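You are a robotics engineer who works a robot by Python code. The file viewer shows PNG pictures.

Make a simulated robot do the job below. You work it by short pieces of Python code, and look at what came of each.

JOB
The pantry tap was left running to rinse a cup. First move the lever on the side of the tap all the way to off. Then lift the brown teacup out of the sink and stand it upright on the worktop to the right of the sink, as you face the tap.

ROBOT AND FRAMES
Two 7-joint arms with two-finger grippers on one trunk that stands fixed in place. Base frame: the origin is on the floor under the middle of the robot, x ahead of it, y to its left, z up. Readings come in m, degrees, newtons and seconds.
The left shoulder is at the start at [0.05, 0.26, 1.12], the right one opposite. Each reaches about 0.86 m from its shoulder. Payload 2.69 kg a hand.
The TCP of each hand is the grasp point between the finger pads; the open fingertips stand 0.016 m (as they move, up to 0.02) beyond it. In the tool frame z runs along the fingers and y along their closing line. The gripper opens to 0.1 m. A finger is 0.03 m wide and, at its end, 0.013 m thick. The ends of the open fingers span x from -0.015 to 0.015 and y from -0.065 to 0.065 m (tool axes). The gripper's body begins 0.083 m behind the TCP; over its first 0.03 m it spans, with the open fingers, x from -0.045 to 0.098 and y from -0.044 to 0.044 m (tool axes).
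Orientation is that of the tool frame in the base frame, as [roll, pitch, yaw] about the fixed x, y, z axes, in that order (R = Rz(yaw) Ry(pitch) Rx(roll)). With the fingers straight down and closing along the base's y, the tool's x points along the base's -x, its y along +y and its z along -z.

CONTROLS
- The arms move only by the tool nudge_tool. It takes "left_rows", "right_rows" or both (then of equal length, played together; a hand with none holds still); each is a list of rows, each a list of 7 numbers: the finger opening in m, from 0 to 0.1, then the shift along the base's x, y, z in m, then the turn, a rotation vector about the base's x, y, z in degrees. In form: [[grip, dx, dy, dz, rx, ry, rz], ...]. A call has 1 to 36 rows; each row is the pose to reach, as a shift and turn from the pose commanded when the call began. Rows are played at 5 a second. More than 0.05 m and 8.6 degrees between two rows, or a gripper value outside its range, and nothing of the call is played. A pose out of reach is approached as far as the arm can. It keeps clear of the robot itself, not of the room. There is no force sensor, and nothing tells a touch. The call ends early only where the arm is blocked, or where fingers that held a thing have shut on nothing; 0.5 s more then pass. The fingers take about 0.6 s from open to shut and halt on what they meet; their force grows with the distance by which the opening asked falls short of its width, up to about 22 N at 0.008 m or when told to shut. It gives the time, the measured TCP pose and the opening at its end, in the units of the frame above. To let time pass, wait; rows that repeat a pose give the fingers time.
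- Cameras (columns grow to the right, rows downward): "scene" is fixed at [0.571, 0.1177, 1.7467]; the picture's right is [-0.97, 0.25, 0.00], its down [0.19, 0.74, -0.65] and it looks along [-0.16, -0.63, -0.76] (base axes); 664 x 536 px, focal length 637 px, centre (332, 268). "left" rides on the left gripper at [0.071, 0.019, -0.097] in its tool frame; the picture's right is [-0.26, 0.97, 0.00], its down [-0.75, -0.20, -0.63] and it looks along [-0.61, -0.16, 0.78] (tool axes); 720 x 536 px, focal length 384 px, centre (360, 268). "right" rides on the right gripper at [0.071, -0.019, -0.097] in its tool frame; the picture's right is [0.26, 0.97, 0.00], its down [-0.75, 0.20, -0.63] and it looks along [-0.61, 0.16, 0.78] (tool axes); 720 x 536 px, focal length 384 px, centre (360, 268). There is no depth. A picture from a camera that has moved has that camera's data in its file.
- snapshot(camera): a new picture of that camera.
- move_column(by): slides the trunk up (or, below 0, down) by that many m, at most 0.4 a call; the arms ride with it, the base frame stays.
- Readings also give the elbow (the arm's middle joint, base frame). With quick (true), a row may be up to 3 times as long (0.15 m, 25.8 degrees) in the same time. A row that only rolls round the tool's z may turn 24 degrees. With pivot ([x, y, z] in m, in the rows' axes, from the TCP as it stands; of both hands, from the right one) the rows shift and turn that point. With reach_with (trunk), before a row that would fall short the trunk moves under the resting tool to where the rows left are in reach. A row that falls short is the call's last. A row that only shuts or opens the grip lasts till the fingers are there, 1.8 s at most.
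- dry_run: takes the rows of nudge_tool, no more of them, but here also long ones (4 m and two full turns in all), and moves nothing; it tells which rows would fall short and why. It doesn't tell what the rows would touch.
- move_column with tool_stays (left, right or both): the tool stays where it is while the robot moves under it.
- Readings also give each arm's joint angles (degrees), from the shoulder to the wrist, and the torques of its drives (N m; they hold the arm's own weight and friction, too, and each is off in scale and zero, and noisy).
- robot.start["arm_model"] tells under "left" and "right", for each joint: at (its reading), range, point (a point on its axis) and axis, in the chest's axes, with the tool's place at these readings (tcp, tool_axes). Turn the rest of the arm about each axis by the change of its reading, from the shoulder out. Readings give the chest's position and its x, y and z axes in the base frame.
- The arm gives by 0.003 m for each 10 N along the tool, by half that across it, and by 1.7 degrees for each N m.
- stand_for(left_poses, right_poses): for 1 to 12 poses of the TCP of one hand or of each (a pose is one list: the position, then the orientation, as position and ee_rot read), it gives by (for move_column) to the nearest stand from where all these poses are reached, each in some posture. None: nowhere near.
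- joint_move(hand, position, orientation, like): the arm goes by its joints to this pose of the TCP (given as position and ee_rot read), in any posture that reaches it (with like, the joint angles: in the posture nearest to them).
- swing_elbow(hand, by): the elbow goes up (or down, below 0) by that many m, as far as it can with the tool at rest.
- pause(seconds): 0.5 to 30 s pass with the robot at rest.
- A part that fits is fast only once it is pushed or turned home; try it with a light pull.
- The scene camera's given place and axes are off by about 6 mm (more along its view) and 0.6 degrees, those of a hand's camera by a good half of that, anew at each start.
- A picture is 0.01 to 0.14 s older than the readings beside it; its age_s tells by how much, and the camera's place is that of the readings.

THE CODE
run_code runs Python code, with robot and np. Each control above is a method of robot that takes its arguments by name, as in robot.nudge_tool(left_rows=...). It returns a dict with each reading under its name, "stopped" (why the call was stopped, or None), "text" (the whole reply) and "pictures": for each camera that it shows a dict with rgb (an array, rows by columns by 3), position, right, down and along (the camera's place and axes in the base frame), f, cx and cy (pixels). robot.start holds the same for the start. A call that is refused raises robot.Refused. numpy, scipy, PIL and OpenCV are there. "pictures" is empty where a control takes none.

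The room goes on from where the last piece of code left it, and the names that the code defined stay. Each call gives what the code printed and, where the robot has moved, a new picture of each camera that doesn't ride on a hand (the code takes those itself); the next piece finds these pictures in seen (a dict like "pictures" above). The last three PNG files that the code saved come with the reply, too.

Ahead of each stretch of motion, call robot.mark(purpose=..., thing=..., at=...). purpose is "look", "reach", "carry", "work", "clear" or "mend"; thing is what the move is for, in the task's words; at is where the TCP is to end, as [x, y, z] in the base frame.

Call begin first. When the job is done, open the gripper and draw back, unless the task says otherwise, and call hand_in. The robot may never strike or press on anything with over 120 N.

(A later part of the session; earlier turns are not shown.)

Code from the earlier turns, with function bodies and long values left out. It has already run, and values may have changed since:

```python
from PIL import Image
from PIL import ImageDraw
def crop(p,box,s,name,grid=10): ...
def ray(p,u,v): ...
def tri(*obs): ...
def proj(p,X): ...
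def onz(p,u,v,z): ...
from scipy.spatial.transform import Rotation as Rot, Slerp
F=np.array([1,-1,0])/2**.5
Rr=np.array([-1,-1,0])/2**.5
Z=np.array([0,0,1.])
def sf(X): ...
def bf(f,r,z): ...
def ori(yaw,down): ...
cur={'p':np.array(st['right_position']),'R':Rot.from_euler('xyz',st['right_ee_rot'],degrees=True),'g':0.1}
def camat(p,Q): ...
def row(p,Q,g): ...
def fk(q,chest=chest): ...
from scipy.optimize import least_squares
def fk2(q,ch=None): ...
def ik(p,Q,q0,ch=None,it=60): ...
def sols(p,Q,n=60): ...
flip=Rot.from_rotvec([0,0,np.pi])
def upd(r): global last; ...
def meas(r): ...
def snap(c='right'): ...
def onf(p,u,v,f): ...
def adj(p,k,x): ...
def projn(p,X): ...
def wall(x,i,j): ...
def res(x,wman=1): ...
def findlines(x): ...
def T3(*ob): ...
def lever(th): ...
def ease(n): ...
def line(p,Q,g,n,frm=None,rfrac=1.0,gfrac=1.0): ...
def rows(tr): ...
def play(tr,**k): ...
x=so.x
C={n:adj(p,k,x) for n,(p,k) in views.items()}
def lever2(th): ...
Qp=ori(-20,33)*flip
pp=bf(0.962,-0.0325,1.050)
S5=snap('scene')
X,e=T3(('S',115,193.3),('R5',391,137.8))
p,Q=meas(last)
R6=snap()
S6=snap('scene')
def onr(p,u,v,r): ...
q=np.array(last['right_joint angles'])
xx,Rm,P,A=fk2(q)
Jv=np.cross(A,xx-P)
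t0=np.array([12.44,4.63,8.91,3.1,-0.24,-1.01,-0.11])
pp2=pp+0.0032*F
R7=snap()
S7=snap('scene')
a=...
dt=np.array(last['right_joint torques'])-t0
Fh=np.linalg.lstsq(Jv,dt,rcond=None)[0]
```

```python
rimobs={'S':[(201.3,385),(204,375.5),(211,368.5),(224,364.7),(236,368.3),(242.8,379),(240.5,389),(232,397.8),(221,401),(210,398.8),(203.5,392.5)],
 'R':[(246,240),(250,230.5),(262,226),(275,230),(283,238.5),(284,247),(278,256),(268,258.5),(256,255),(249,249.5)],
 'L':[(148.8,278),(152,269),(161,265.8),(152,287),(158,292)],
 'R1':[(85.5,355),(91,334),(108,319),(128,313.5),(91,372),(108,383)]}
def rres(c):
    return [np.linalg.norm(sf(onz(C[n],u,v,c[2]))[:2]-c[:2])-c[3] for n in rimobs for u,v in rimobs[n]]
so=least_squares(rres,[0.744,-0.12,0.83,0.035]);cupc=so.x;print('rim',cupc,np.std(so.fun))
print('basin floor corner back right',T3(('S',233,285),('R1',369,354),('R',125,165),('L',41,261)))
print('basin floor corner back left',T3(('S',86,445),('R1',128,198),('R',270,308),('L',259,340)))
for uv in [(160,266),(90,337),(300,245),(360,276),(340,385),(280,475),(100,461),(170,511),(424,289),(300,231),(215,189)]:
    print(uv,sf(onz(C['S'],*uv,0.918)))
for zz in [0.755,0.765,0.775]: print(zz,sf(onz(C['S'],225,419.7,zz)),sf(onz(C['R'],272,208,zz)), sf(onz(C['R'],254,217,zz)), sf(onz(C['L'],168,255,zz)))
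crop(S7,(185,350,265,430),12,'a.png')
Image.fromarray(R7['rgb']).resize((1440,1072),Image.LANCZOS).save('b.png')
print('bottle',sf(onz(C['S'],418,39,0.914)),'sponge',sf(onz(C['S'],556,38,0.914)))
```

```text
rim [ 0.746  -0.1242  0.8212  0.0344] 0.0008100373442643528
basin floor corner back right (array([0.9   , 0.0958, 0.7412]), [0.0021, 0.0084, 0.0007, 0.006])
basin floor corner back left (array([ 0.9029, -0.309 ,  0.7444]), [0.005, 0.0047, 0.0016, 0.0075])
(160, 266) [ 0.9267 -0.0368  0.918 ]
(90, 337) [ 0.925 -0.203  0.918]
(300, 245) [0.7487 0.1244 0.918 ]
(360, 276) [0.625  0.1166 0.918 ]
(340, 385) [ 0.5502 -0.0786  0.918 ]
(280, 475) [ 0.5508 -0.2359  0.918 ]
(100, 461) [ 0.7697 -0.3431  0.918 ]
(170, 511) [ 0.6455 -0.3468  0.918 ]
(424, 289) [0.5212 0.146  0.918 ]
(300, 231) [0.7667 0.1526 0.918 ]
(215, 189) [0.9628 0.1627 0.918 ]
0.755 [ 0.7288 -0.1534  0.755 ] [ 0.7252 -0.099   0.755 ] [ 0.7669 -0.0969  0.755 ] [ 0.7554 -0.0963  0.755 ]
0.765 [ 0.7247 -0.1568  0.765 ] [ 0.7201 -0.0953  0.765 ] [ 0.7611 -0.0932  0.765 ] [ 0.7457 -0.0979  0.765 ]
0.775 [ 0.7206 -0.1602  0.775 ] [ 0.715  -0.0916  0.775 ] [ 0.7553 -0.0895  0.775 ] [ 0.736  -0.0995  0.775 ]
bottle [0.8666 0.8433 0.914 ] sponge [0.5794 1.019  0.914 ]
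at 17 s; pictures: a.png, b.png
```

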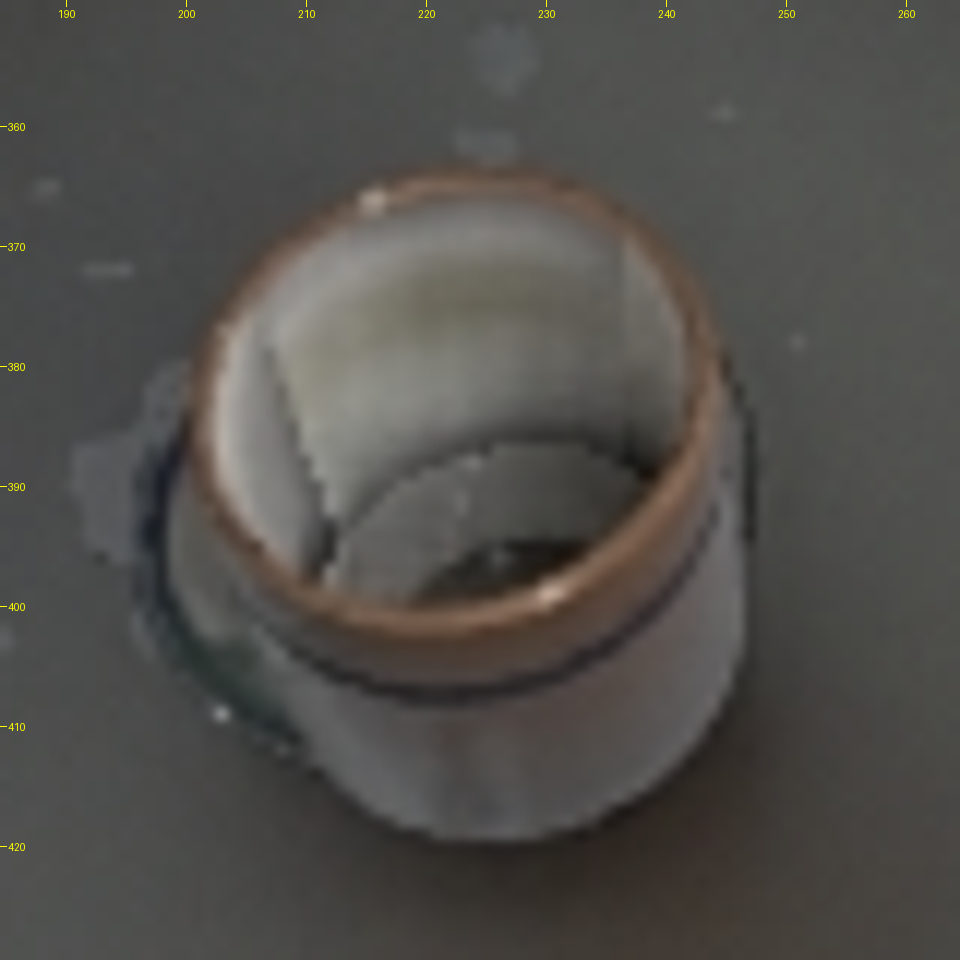

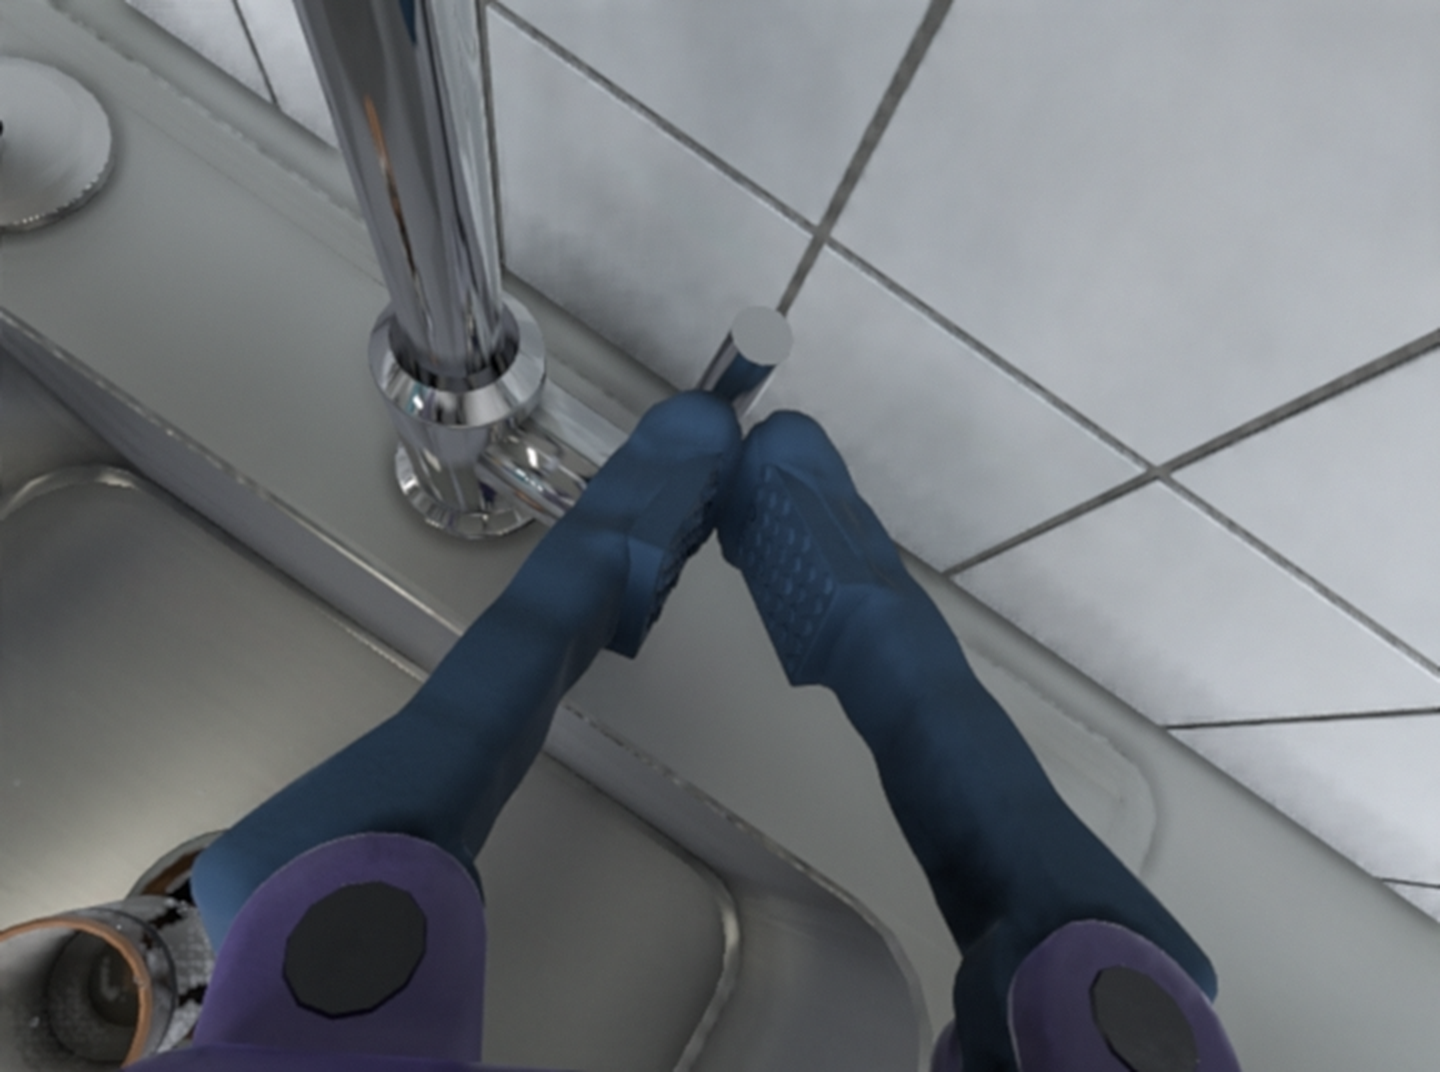

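```python
def bez(P,Q,g,n,gr=(0,1),rr=(0,1),frm=None):
    p0,Q0,g0=frm or (cur['p'],cur['R'],cur['g']);P=[p0]+list(P);sl=Slerp([0,1],Rot.concatenate([Q0,Q]))
    from math import comb
    k=len(P)-1;t=np.linspace(0,1,400)
    B=sum(np.outer(comb(k,i)*t**i*(1-t)**(k-i),P[i]) for i in range(k+1))
    Ls=np.r_[0,np.cumsum(np.linalg.norm(np.diff(B,axis=0),axis=1))];Ls/=Ls[-1]
    c=lambda s,ab:float(np.clip((s-ab[0])/(ab[1]-ab[0]),0,1))
    return [(np.array([np.interp(s,Ls,B[:,j]) for j in range(3)]),sl(c(s,rr)),g0+(g-g0)*c(s,gr)) for s in ease(n)]
sp=[bf(0.977,-0.107,z) for z in np.arange(0.92,1.19,.01)]+[bf(0.884+0.093*np.cos(a),-0.107,1.185+0.093*np.sin(a)) for a in np.linspace(0,np.pi,30)]+[bf(0.79,-0.107,z) for z in np.arange(1.12,1.19,.01)]
sp=np.array(sp)
def handsph(g):
    s=[([0,sg*(g/2+.007),z],.017) for sg in(-1,1) for z in(0,-.03)]+[([0,sg*.04,-.07],.02) for sg in(-1,1)]
    return s+[([0.078,-.02,-.105],.035),([0,0,-.11],.055),([0,0,-.16],.055),([0,0,-.205],.075),([-.04,0,-.13],.035)]
def env(X):
    f,r,z=sf(X);din=min(f-.55,.926-f,r+.345,.12-r)
    if din<0: return z-.918
    return min(np.hypot(din,max(0,z-.918)),z-.742)
def check(tr,q=None):
    q=np.array(last['right_joint angles']) if q is None else q
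    for p,Q,g in tr:
        q,e,el=ik(p,Q,q);w=p-.205*Q.apply([0,0,1])
        ss=[(p+Q.apply(c),rad) for c,rad in handsph(g)]+[(w+(el-w)*s,.045) for s in(.3,.5,.7)]+[(el,.07)]
        print(sf(p).round(3),round(g,3),'spout %.3f env %.3f'%(min(np.linalg.norm(sp-c,axis=1).min()-rad-.015 for c,rad in ss),min(env(c)-rad for c,rad in ss)),q.round(),el[2].round(3))
Qc=ori(-15,60)*flip;pcup=bf(cupc[0],cupc[1],0.793);ppre=pcup-0.105*Qc.apply([0,0,1])
tr=bez([bf(0.80,0.07,1.06),bf(0.64,-0.02,1.04),ppre],Qc,0.1,15,gr=(.12,.8),rr=(.1,.95))
tr2=line(pcup,Qc,0.1,6,frm=tr[-1])
check(tr+tr2)
print(robot.dry_run(right_rows=rows(tr+tr2))['text'])
```

```text
[ 0.961 -0.03   1.05 ] 0.0 spout 0.041 env 0.109 [  79.   60.  -61.   55. -120.   47.   16.] 1.097
[ 0.949 -0.023  1.051] 0.0 spout 0.051 env 0.108 [  78.   63.  -61.   60. -120.   48.   19.] 1.096
[ 0.929 -0.013  1.052] 0.0 spout 0.069 env 0.108 [  76.   67.  -61.   68. -121.   49.   23.] 1.096
[ 0.901 -0.002  1.052] 0.007 spout 0.071 env 0.112 [  75.   72.  -61.   76. -120.   52.   27.] 1.1
[0.866 0.008 1.051] 0.019 spout 0.068 env 0.117 [  74.   77.  -61.   85. -119.   56.   30.] 1.105
[0.825 0.013 1.048] 0.033 spout 0.065 env 0.123 [  74.   81.  -61.   93. -117.   60.   34.] 1.111
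[0.782 0.011 1.041] 0.048 spout 0.065 env 0.128 [  73.   85.  -61.  102. -116.   65.   38.] 1.116
[ 0.741 -0.     1.026] 0.064 spout 0.068 env 0.121 [  73.   85.  -62.  109. -116.   69.   43.] 1.117
[ 0.709 -0.02   1.003] 0.079 spout 0.070 env 0.114 [  72.   84.  -63.  113. -117.   72.   48.] 1.112
[ 0.692 -0.043  0.974] 0.093 spout 0.068 env 0.110 [  70.   80.  -65.  114. -119.   73.   52.] 1.103
[ 0.687 -0.063  0.944] 0.1 spout 0.068 env 0.086 [  69.   75.  -66.  111. -120.   73.   53.] 1.091
[ 0.69  -0.079  0.919] 0.1 spout 0.072 env 0.070 [  67.   72.  -68.  108. -121.   73.   53.] 1.081
[ 0.695 -0.09   0.9  ] 0.1 spout 0.079 env 0.060 [  67.   69.  -69.  104. -121.   72.   52.] 1.073
[ 0.699 -0.096  0.888] 0.1 spout 0.085 env 0.054 [  66.   68.  -69.  102. -122.   71.   52.] 1.068
[ 0.701 -0.098  0.884] 0.1 spout 0.088 env 0.052 [  66.   67.  -70.  102. -123.   70.   52.] 1.067
[ 0.704 -0.1    0.878] 0.1 spout 0.091 env 0.050 [  65.   67.  -70.  101. -123.   69.   52.] 1.064
[ 0.712 -0.104  0.861] 0.1 spout 0.101 env 0.049 [  64.   65.  -70.   98. -124.   67.   51.] 1.058
[ 0.723 -0.111  0.838] 0.1 spout 0.103 env 0.053 [  63.   63.  -71.   93. -125.   64.   50.] 1.049
[ 0.735 -0.118  0.816] 0.1 spout 0.106 env 0.047 [  61.   60.  -72.   89. -126.   61.   49.] 1.04
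[ 0.743 -0.122  0.799] 0.1 spout 0.111 env 0.040 [  61.   58.  -73.   85. -127.   59.   48.] 1.033
[ 0.746 -0.124  0.793] 0.1 spout 0.113 env 0.034 [  60.   57.  -73.   83. -127.   58.   48.] 1.03
every row is in reach
at 17 s; pictures: scene
```

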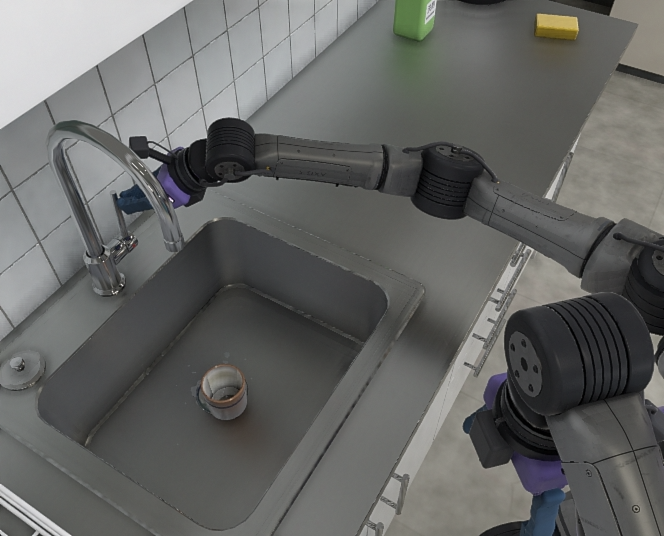

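```python
robot.mark(purpose='reach',thing='brown teacup',at=pcup.tolist())
r=play(tr)
R8=snap();C['R8']=adj(R8,2,x)
im=Image.fromarray(R8['rgb']).resize((1440,1072),Image.LANCZOS);d=ImageDraw.Draw(im)
for a in np.linspace(0,2*np.pi,24):
    u,v=proj(C['R8'],bf(cupc[0]+cupc[3]*np.cos(a),cupc[1]+cupc[3]*np.sin(a),cupc[2]))*2+.5;d.ellipse([u-2,v-2,u+2,v+2],fill='lime')
im.save('a.png')
S8=snap('scene')
a=np.concatenate([np.array(Image.fromarray(p['rgb']).crop((100,180,140,255)).resize((480,900),Image.BICUBIC)) for p in [S7,S8]],1);Image.fromarray(a).save('b.png')
```

```text
{'stopped': None, 't': 19.8, 'right_position': [0.5647, -0.427, 0.884], 'right_ee_rot': [-179.8, -29.6, -15.1], 'right_width': 0.1, 'right_joint angles': [66.0, 66.9, -69.9, 101.3, -122.4, 70.2, 51.9], 'right_joint torques': [11.16, 6.06, 10.32, 2.22, -0.5, -0.55, -0.03], 'right_elbow': [0.1871, -0.5568, 1.0666], 'chest position': [0.0011, -0.0004, 1.1203]}
err mm [0.7048 0.5602 0.0673] deg [ 0.2715  0.3412 -0.0006]
at 20 s; pictures: scene, a.png, b.png
```

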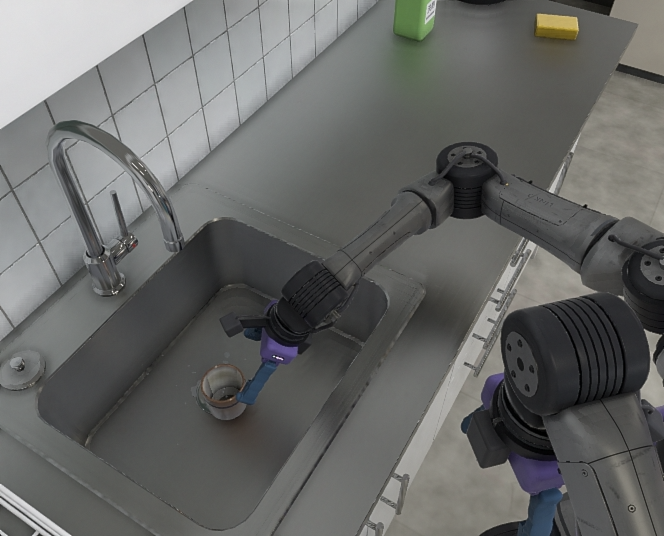

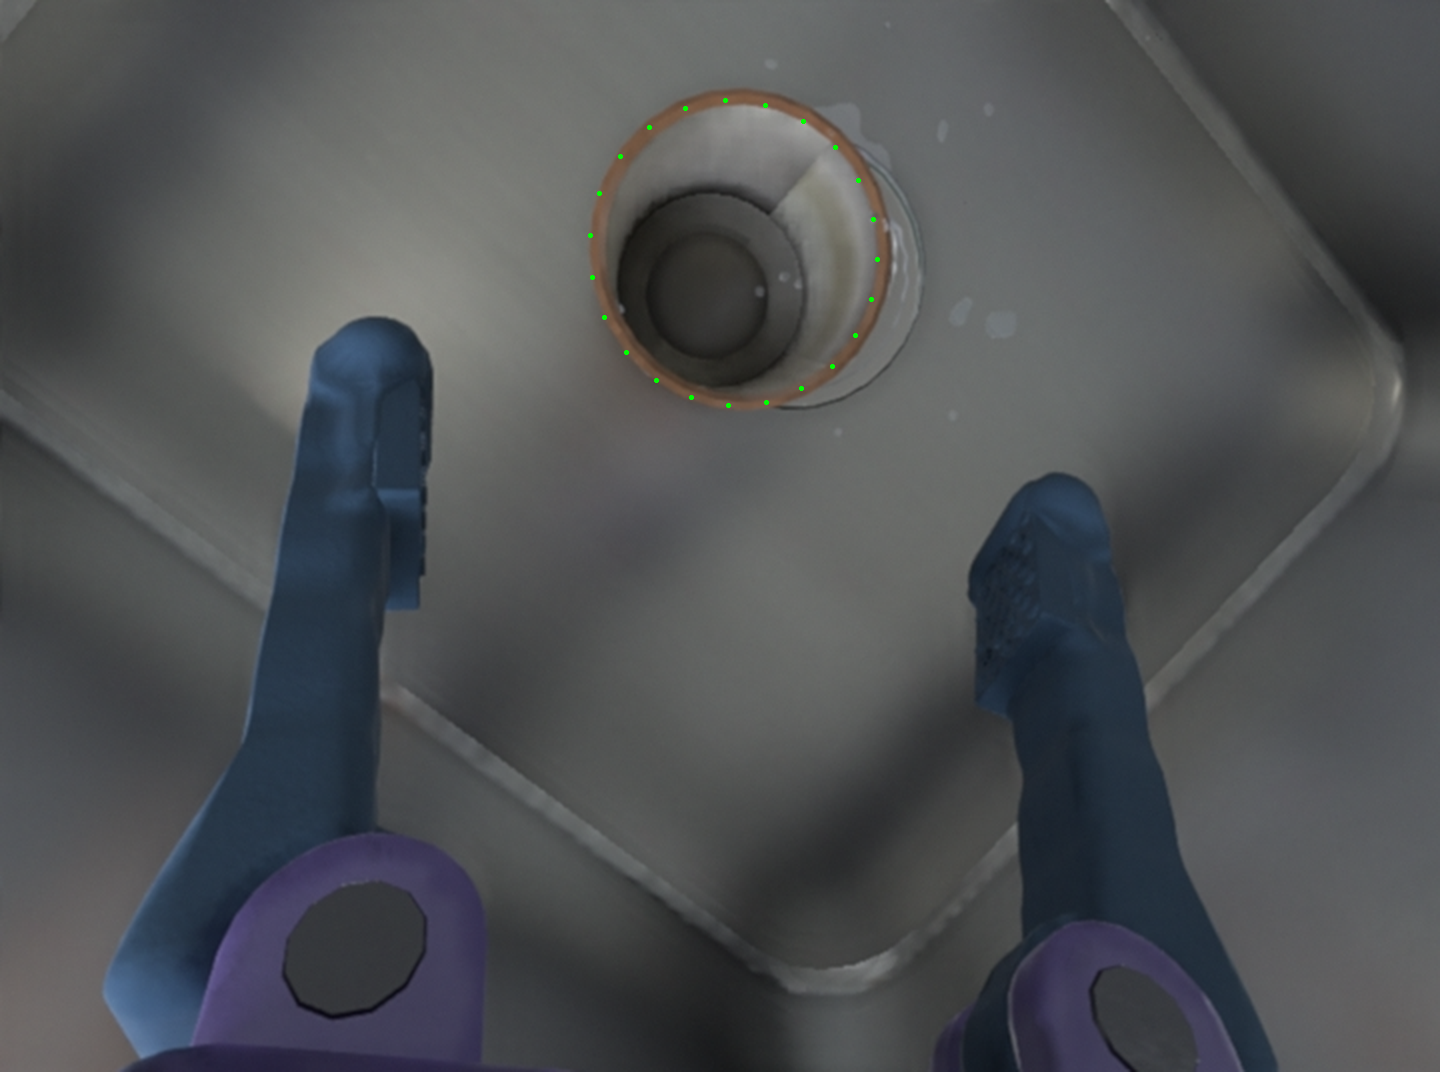

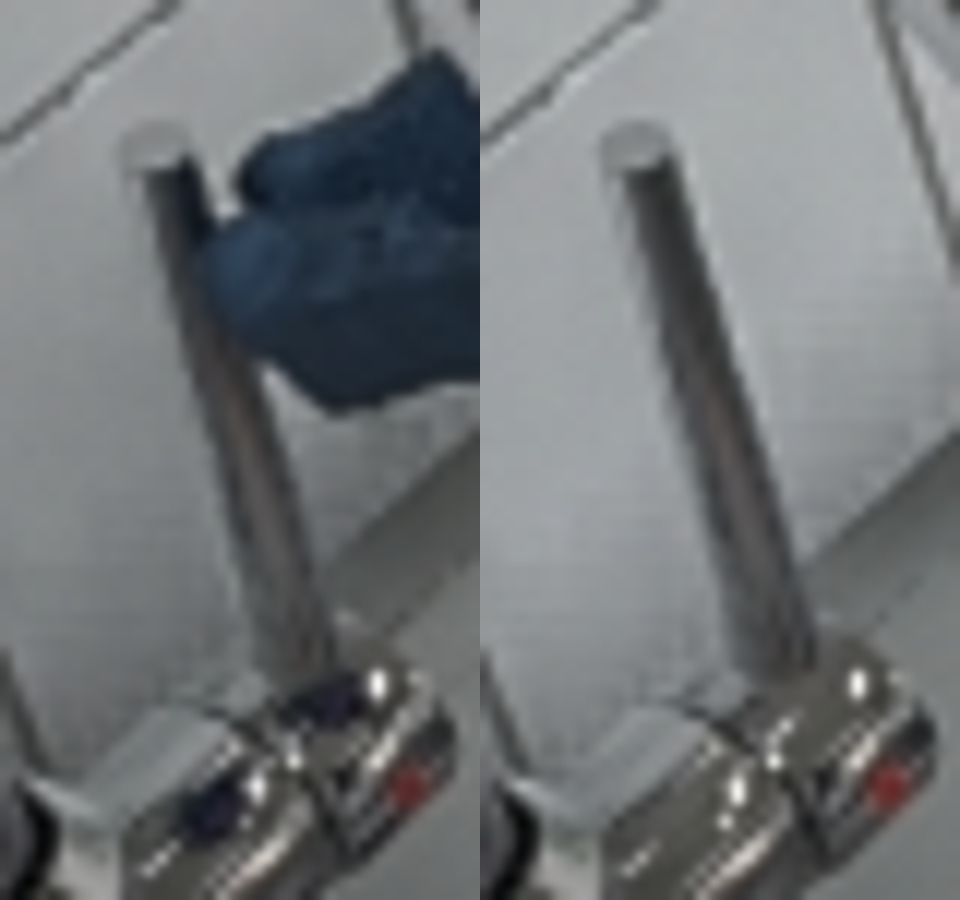

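```python
rimobs['R8']=[(u/2-.25,v/2-.25) for u,v in [(598,240),(625,152),(735,96),(838,143),(883,250),(858,340),(745,404),(640,362)]]
so=least_squares(rres,cupc);print(so.x)
z_=so.x[2];s2=least_squares(lambda c:[np.linalg.norm(sf(onz(C['R8'],u,v,z_))[:2]-c[:2])-c[2] for u,v in rimobs['R8']],[.746,-.124,.034]);print(s2.x)
print('floor',T3(('S',226.5,354),('R8',500.3,161.5)),T3(('S',225,361.5),('R8',480.3,155)))
pcup=bf(s2.x[0]-0.0003,s2.x[1]-0.0003,0.793)
robot.mark(purpose='reach',thing='brown teacup',at=pcup.tolist())
r=play(line(pcup,Qc,0.1,6)+[(pcup,Qc,0.055)])
R9=snap();C['R9']=adj(R9,2,x);Image.fromarray(R9['rgb']).resize((1440,1072),Image.LANCZOS).save('a.png')
S9=snap('scene');crop(S9,(170,300,310,440),7,'b.png')
```

```text
[ 0.7464 -0.1241  0.821   0.0345]
[ 0.7473 -0.1236  0.0346]
floor (array([ 0.8185, -0.0361,  0.7288]), [0.001, 0.001]) (array([ 0.8104, -0.0513,  0.7304]), [0.001, 0.001])
{'stopped': None, 't': 22.1, 'right_position': [0.6162, -0.4402, 0.7936], 'right_ee_rot': [-180.0, -29.8, -15.1], 'right_width': 0.0748, 'right_joint angles': [60.2, 57.1, -72.0, 82.7, -126.4, 58.6, 47.1], 'right_joint torques': [12.57, 6.17, 9.6, 2.73, -0.39, -0.39, -0.04], 'right_elbow': [0.2208, -0.5283, 1.0301], 'chest position': [0.0011, -0.0004, 1.1203]}
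err mm [-0.0514 -0.5759  0.6   ] deg [ 0.0519  0.1931 -0.1   ]
at 22 s; pictures: scene, a.png, b.png
```

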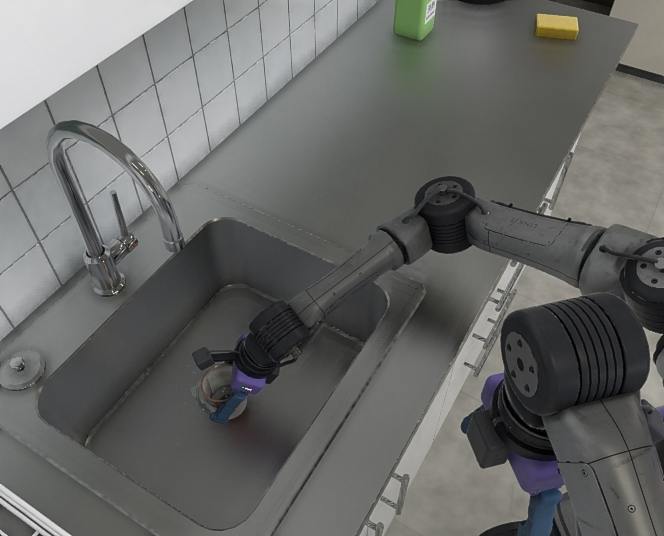

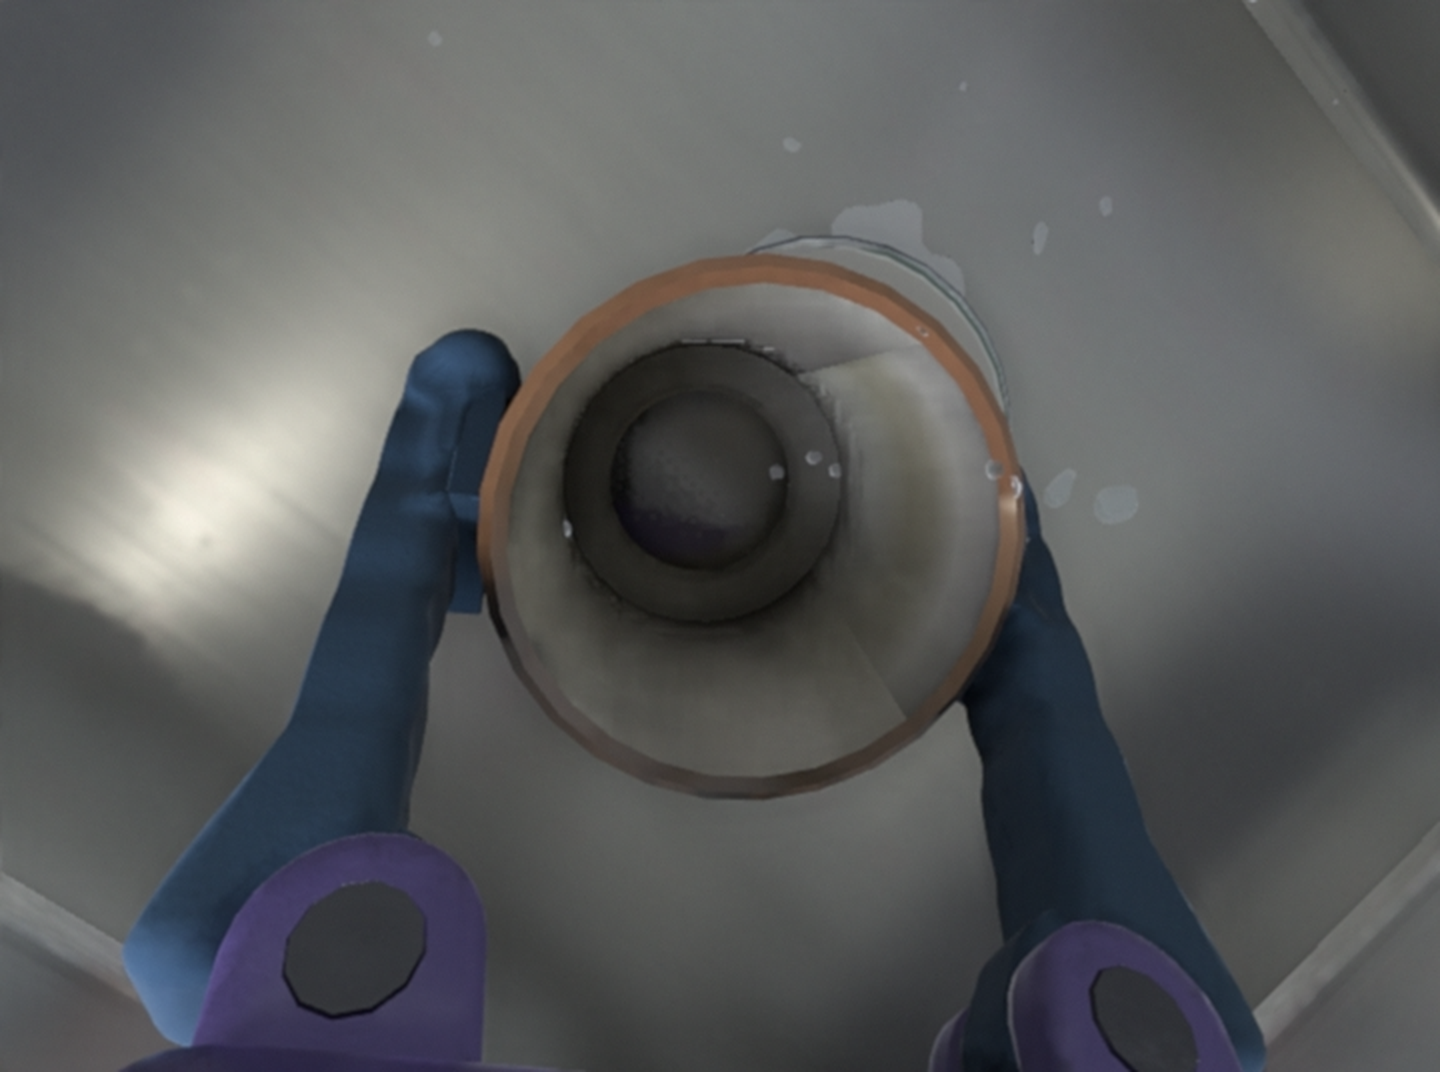

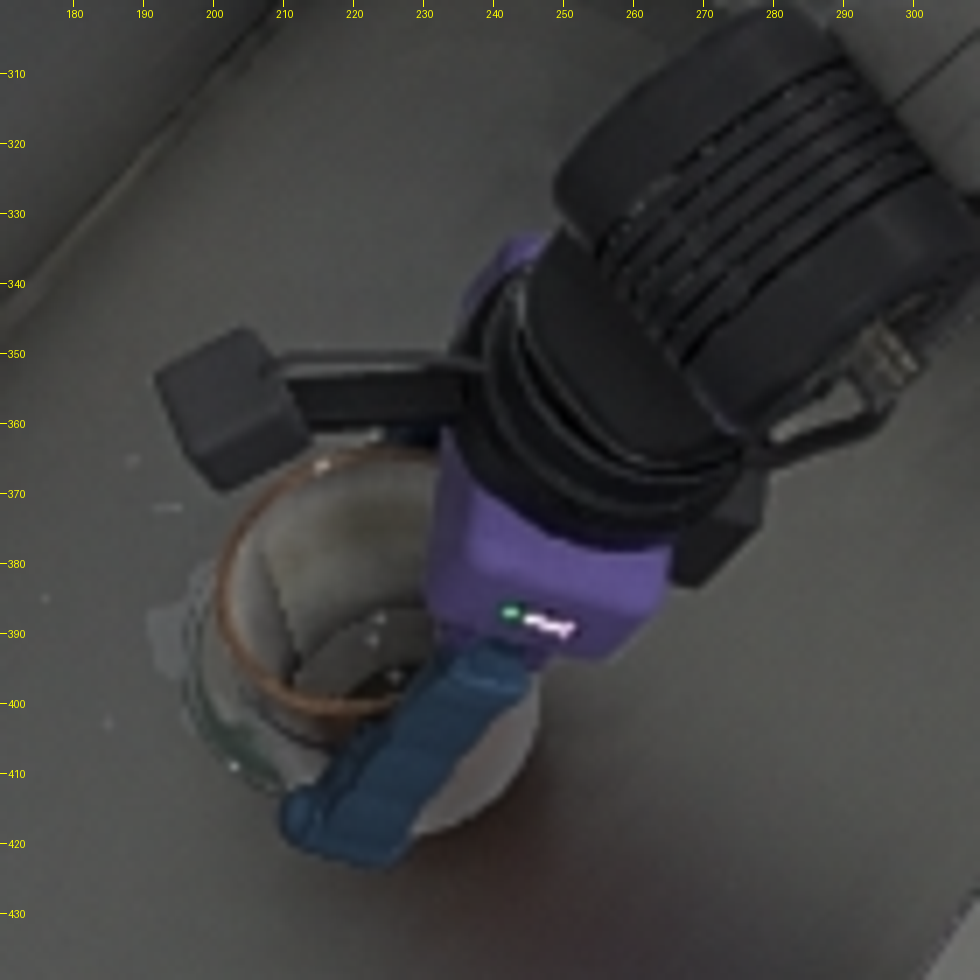

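```python
print('floor',T3(('S',226.5,354),('R8',500.3,161.5),('R9',558,251.5)),T3(('R8',500.3,161.5),('R9',558,251.5)),T3(('S',193,372),('R8',471,65),('R9',519.7,118.3)),T3(('S',188.3,365),('R8',494,54.3),('R9',552.5,102.5)))
pplace=bf(0.70,0.30,0.977);Qpl=ori(-42,60)*flip;pab=pplace+0.016*Z
trc=bez([bf(0.73,-0.12,0.93),bf(0.62,-0.08,1.07),bf(0.69,0.22,1.08),bf(0.70,0.30,1.07),pab],Qpl,0.055,22,rr=(.3,.95))
check(trc)
print(robot.dry_run(right_rows=rows(trc+[(pplace,Qpl,.055),(pplace-0.12*Qpl.apply([0,0,1]),Qpl,.1)]))['text'])
print(proj(C['S'],bf(0.70,0.30,0.914)))
```

```text
floor (array([ 0.8143, -0.0394,  0.7384]), [0.0014, 0.0011, 0.0005]) (array([ 0.8139, -0.0404,  0.7412]), [0.0004, 0.0004]) (array([ 0.8437, -0.1014,  0.7388]), [0.0017, 0.0012, 0.0005]) (array([ 0.8588, -0.095 ,  0.7411]), [0.0015, 0.0012, 0.0003])
[ 0.747 -0.124  0.796] 0.055 spout 0.110 env 0.037 [  60.   57.  -72.   83. -127.   59.   48.] 1.03
[ 0.745 -0.123  0.805] 0.055 spout 0.105 env 0.045 [  61.   58.  -72.   85. -126.   60.   48.] 1.033
[ 0.742 -0.122  0.82 ] 0.055 spout 0.097 env 0.051 [  62.   59.  -71.   86. -126.   62.   48.] 1.039
[ 0.737 -0.12   0.841] 0.055 spout 0.088 env 0.058 [  63.   60.  -71.   89. -125.   64.   48.] 1.046
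[ 0.73  -0.115  0.865] 0.055 spout 0.083 env 0.067 [  65.   62.  -70.   93. -123.   67.   48.] 1.055
[ 0.721 -0.107  0.893] 0.055 spout 0.069 env 0.074 [  67.   65.  -68.   97. -122.   71.   48.] 1.066
[ 0.71  -0.092  0.924] 0.055 spout 0.052 env 0.088 [  69.   68.  -67.  101. -119.   74.   48.] 1.077
[ 0.7   -0.071  0.954] 0.055 spout 0.045 env 0.102 [  71.   72.  -65.  105. -116.   77.   48.] 1.09
[ 0.69  -0.042  0.981] 0.055 spout 0.054 env 0.113 [  73.   77.  -63.  110. -113.   81.   49.] 1.101
[ 0.684 -0.007  1.005] 0.055 spout 0.076 env 0.113 [  74.   82.  -62.  113. -110.   83.   50.] 1.113
[0.679 0.032 1.024] 0.055 spout 0.105 env 0.103 [  75.   88.  -60.  115. -107.   84.   49.] 1.123
[0.678 0.073 1.039] 0.055 spout 0.138 env 0.105 [  76.   94.  -59.  117. -104.   85.   48.] 1.133
[0.679 0.114 1.049] 0.055 spout 0.173 env 0.114 [  77.  101.  -59.  117. -101.   84.   46.] 1.141
[0.681 0.155 1.055] 0.055 spout 0.208 env 0.120 [ 77. 106. -60. 116. -99.  83.  43.] 1.147
[0.685 0.193 1.056] 0.055 spout 0.243 env 0.121 [ 78. 111. -61. 114. -98.  81.  40.] 1.152
[0.689 0.228 1.054] 0.055 spout 0.275 env 0.119 [ 78. 115. -63. 112. -97.  79.  37.] 1.155
[0.694 0.258 1.047] 0.055 spout 0.303 env 0.112 [ 78. 118. -65. 110. -96.  77.  34.] 1.157
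[0.697 0.281 1.035] 0.055 spout 0.325 env 0.100 [ 79. 120. -68. 109. -97.  74.  33.] 1.157
[0.699 0.294 1.02 ] 0.055 spout 0.338 env 0.085 [ 79. 121. -71. 108. -97.  71.  33.] 1.157
[0.7   0.299 1.005] 0.055 spout 0.343 env 0.070 [ 79. 121. -74. 108. -98.  68.  32.] 1.157
[0.7   0.3   0.996] 0.055 spout 0.344 env 0.061 [ 79. 122. -75. 108. -99.  67.  33.] 1.156
[0.7   0.3   0.993] 0.055 spout 0.344 env 0.058 [ 79. 122. -76. 109. -99.  66.  33.] 1.156
every row is in reach
[372.4358 196.4334]
at 22 s; pictures: scene
```

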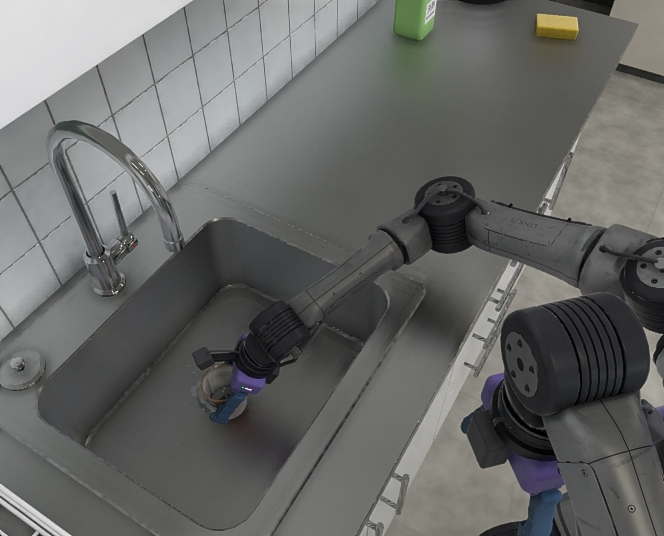

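```python
pplace=bf(0.70,0.30,0.967);pab=bf(0.70,0.30,0.985)
trc=bez([bf(0.73,-0.12,0.93),bf(0.61,-0.08,1.07),bf(0.69,0.22,1.08),bf(0.70,0.30,1.07),pab],Qpl,0.055,22,rr=(.3,.95))
robot.mark(purpose='carry',thing='brown teacup',at=pplace.tolist())
r=play(trc)
R10=snap();C['R10']=adj(R10,2,x);Image.fromarray(R10['rgb']).resize((1440,1072),Image.LANCZOS).save('a.png')
S10=snap('scene');crop(S10,(310,110,440,240),8,'b.png')
```

```text
{'stopped': None, 't': 26.8, 'right_position': [0.2835, -0.7069, 0.9858], 'right_ee_rot': [179.9, -30.0, -41.7], 'right_width': 0.0748, 'right_joint angles': [79.5, 121.4, -77.8, 108.6, -99.7, 65.6, 33.0], 'right_joint torques': [1.45, 4.54, 11.2, -0.75, -0.37, -0.66, -0.06], 'right_elbow': [-0.0986, -0.5511, 1.1529], 'chest position': [0.0012, -0.0006, 1.1203]}
err mm [ 0.3186 -0.611   0.8   ] deg [-0.0645  0.0578  0.25  ]
at 27 s; pictures: scene, a.png, b.png
```

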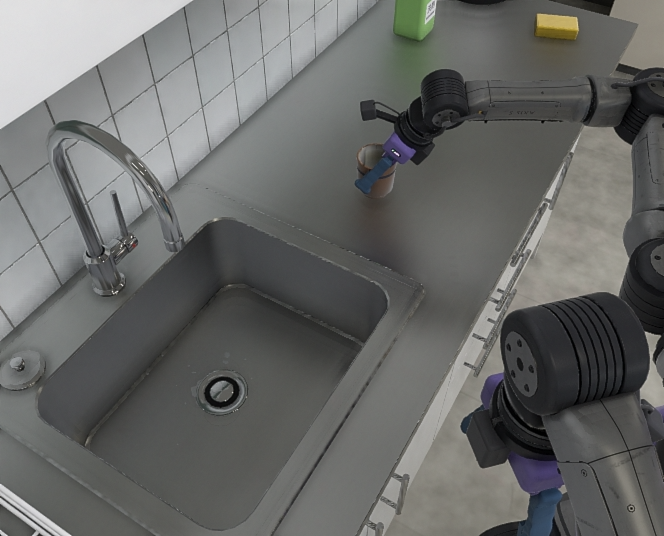

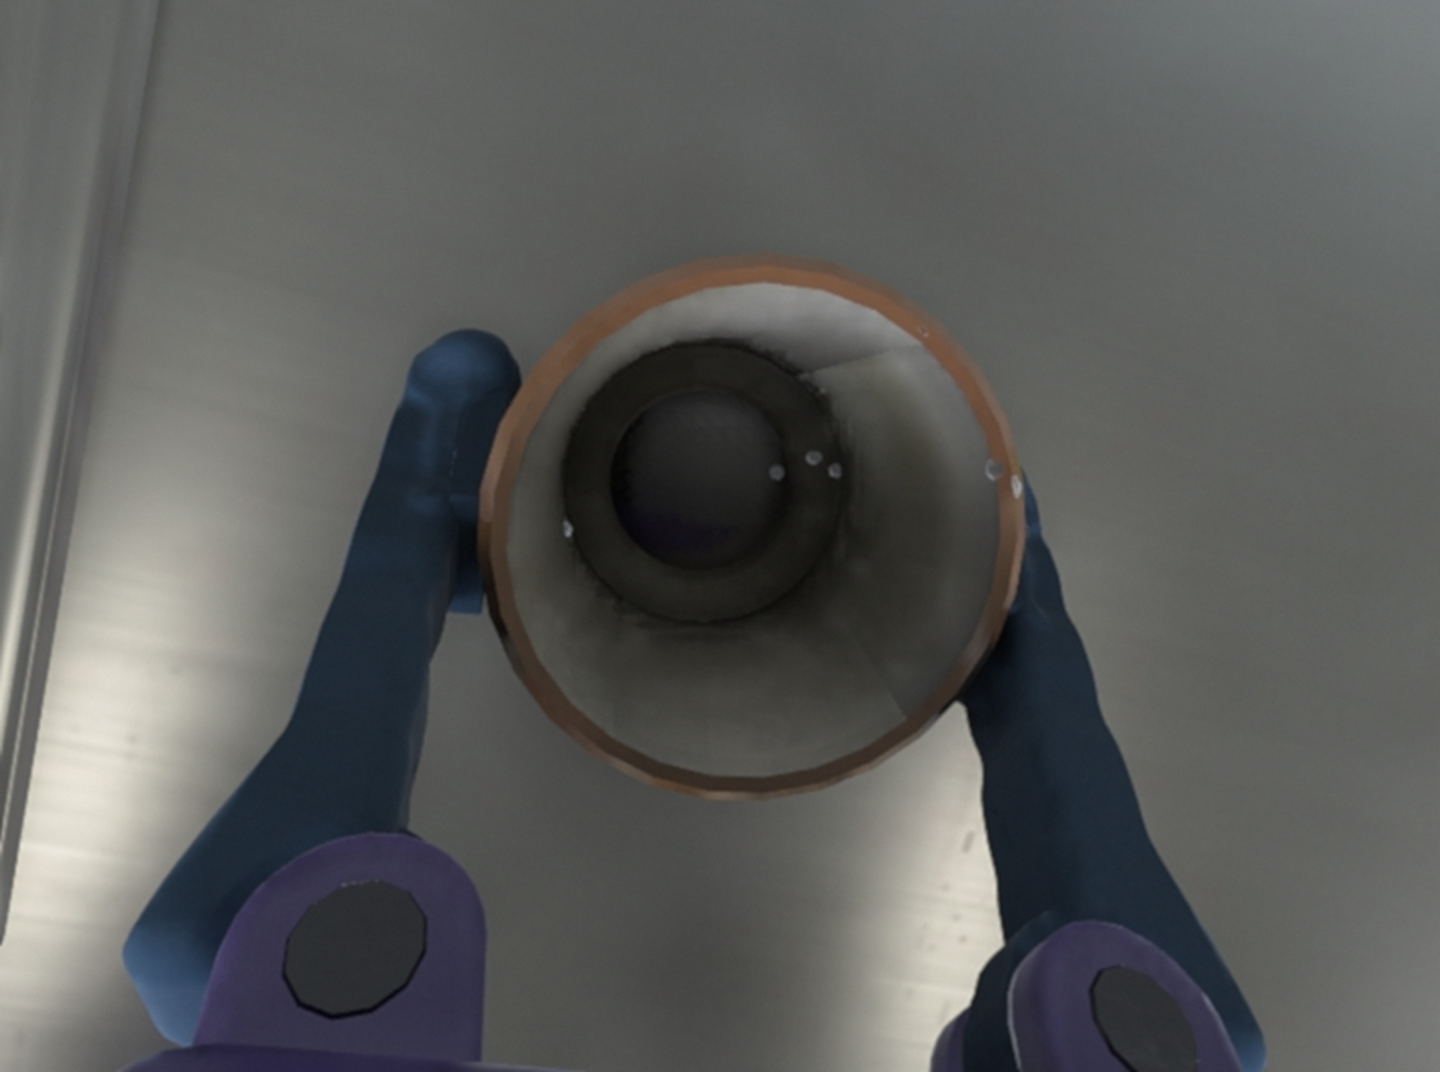

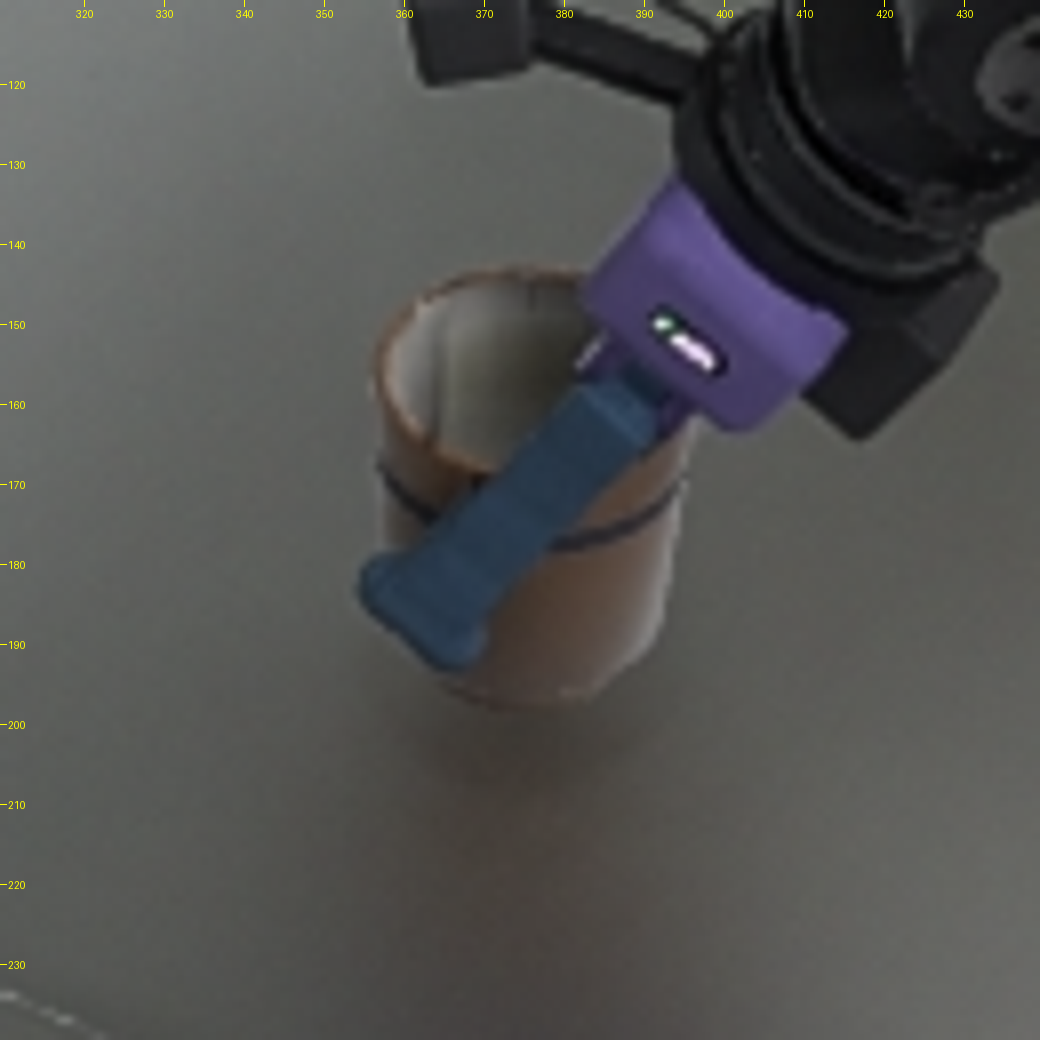

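```python
t0=np.array(last['right_joint torques'])
def force():
    q=np.array(last['right_joint angles']);xx,Rm,P,A=fk2(q);Jv=np.cross(A,xx-P)
    dt=np.array(last['right_joint torques'])-t0;Fh=np.linalg.lstsq(Jv,dt,rcond=None)[0];print('dF (f,r,z)',sf(Fh),dt-Jv@Fh)
pplace=bf(0.70,0.30,0.965)
robot.mark(purpose='carry',thing='brown teacup',at=pplace.tolist())
r=play(line(pplace,Qpl,0.055,4));force()
R11=snap();S11=snap('scene');crop(S11,(310,110,440,240),8,'b.png')
Image.fromarray(R11['rgb']).resize((1440,1072),Image.LANCZOS).save('a.png')
```

```text
{'stopped': None, 't': 27.9, 'right_position': [0.2826, -0.7065, 0.9643], 'right_ee_rot': [179.9, -30.0, -41.7], 'right_width': 0.0748, 'right_joint angles': [78.9, 121.4, -81.0, 109.0, -101.2, 62.0, 34.2], 'right_joint torques': [1.53, 4.77, 11.14, -0.72, -0.38, -0.7, -0.07], 'right_elbow': [-0.0986, -0.5511, 1.1529], 'chest position': [0.0012, -0.0006, 1.1203]}
err mm [-0.6007 -0.2574 -0.7   ] deg [-0.0645  0.0578  0.25  ]
dF (f,r,z) [-0.4517  0.1948  0.2598] [ 0.0907  0.0541 -0.0795  0.0325 -0.0119 -0.1053 -0.01  ]
at 28 s; pictures: scene, b.png, a.png
```

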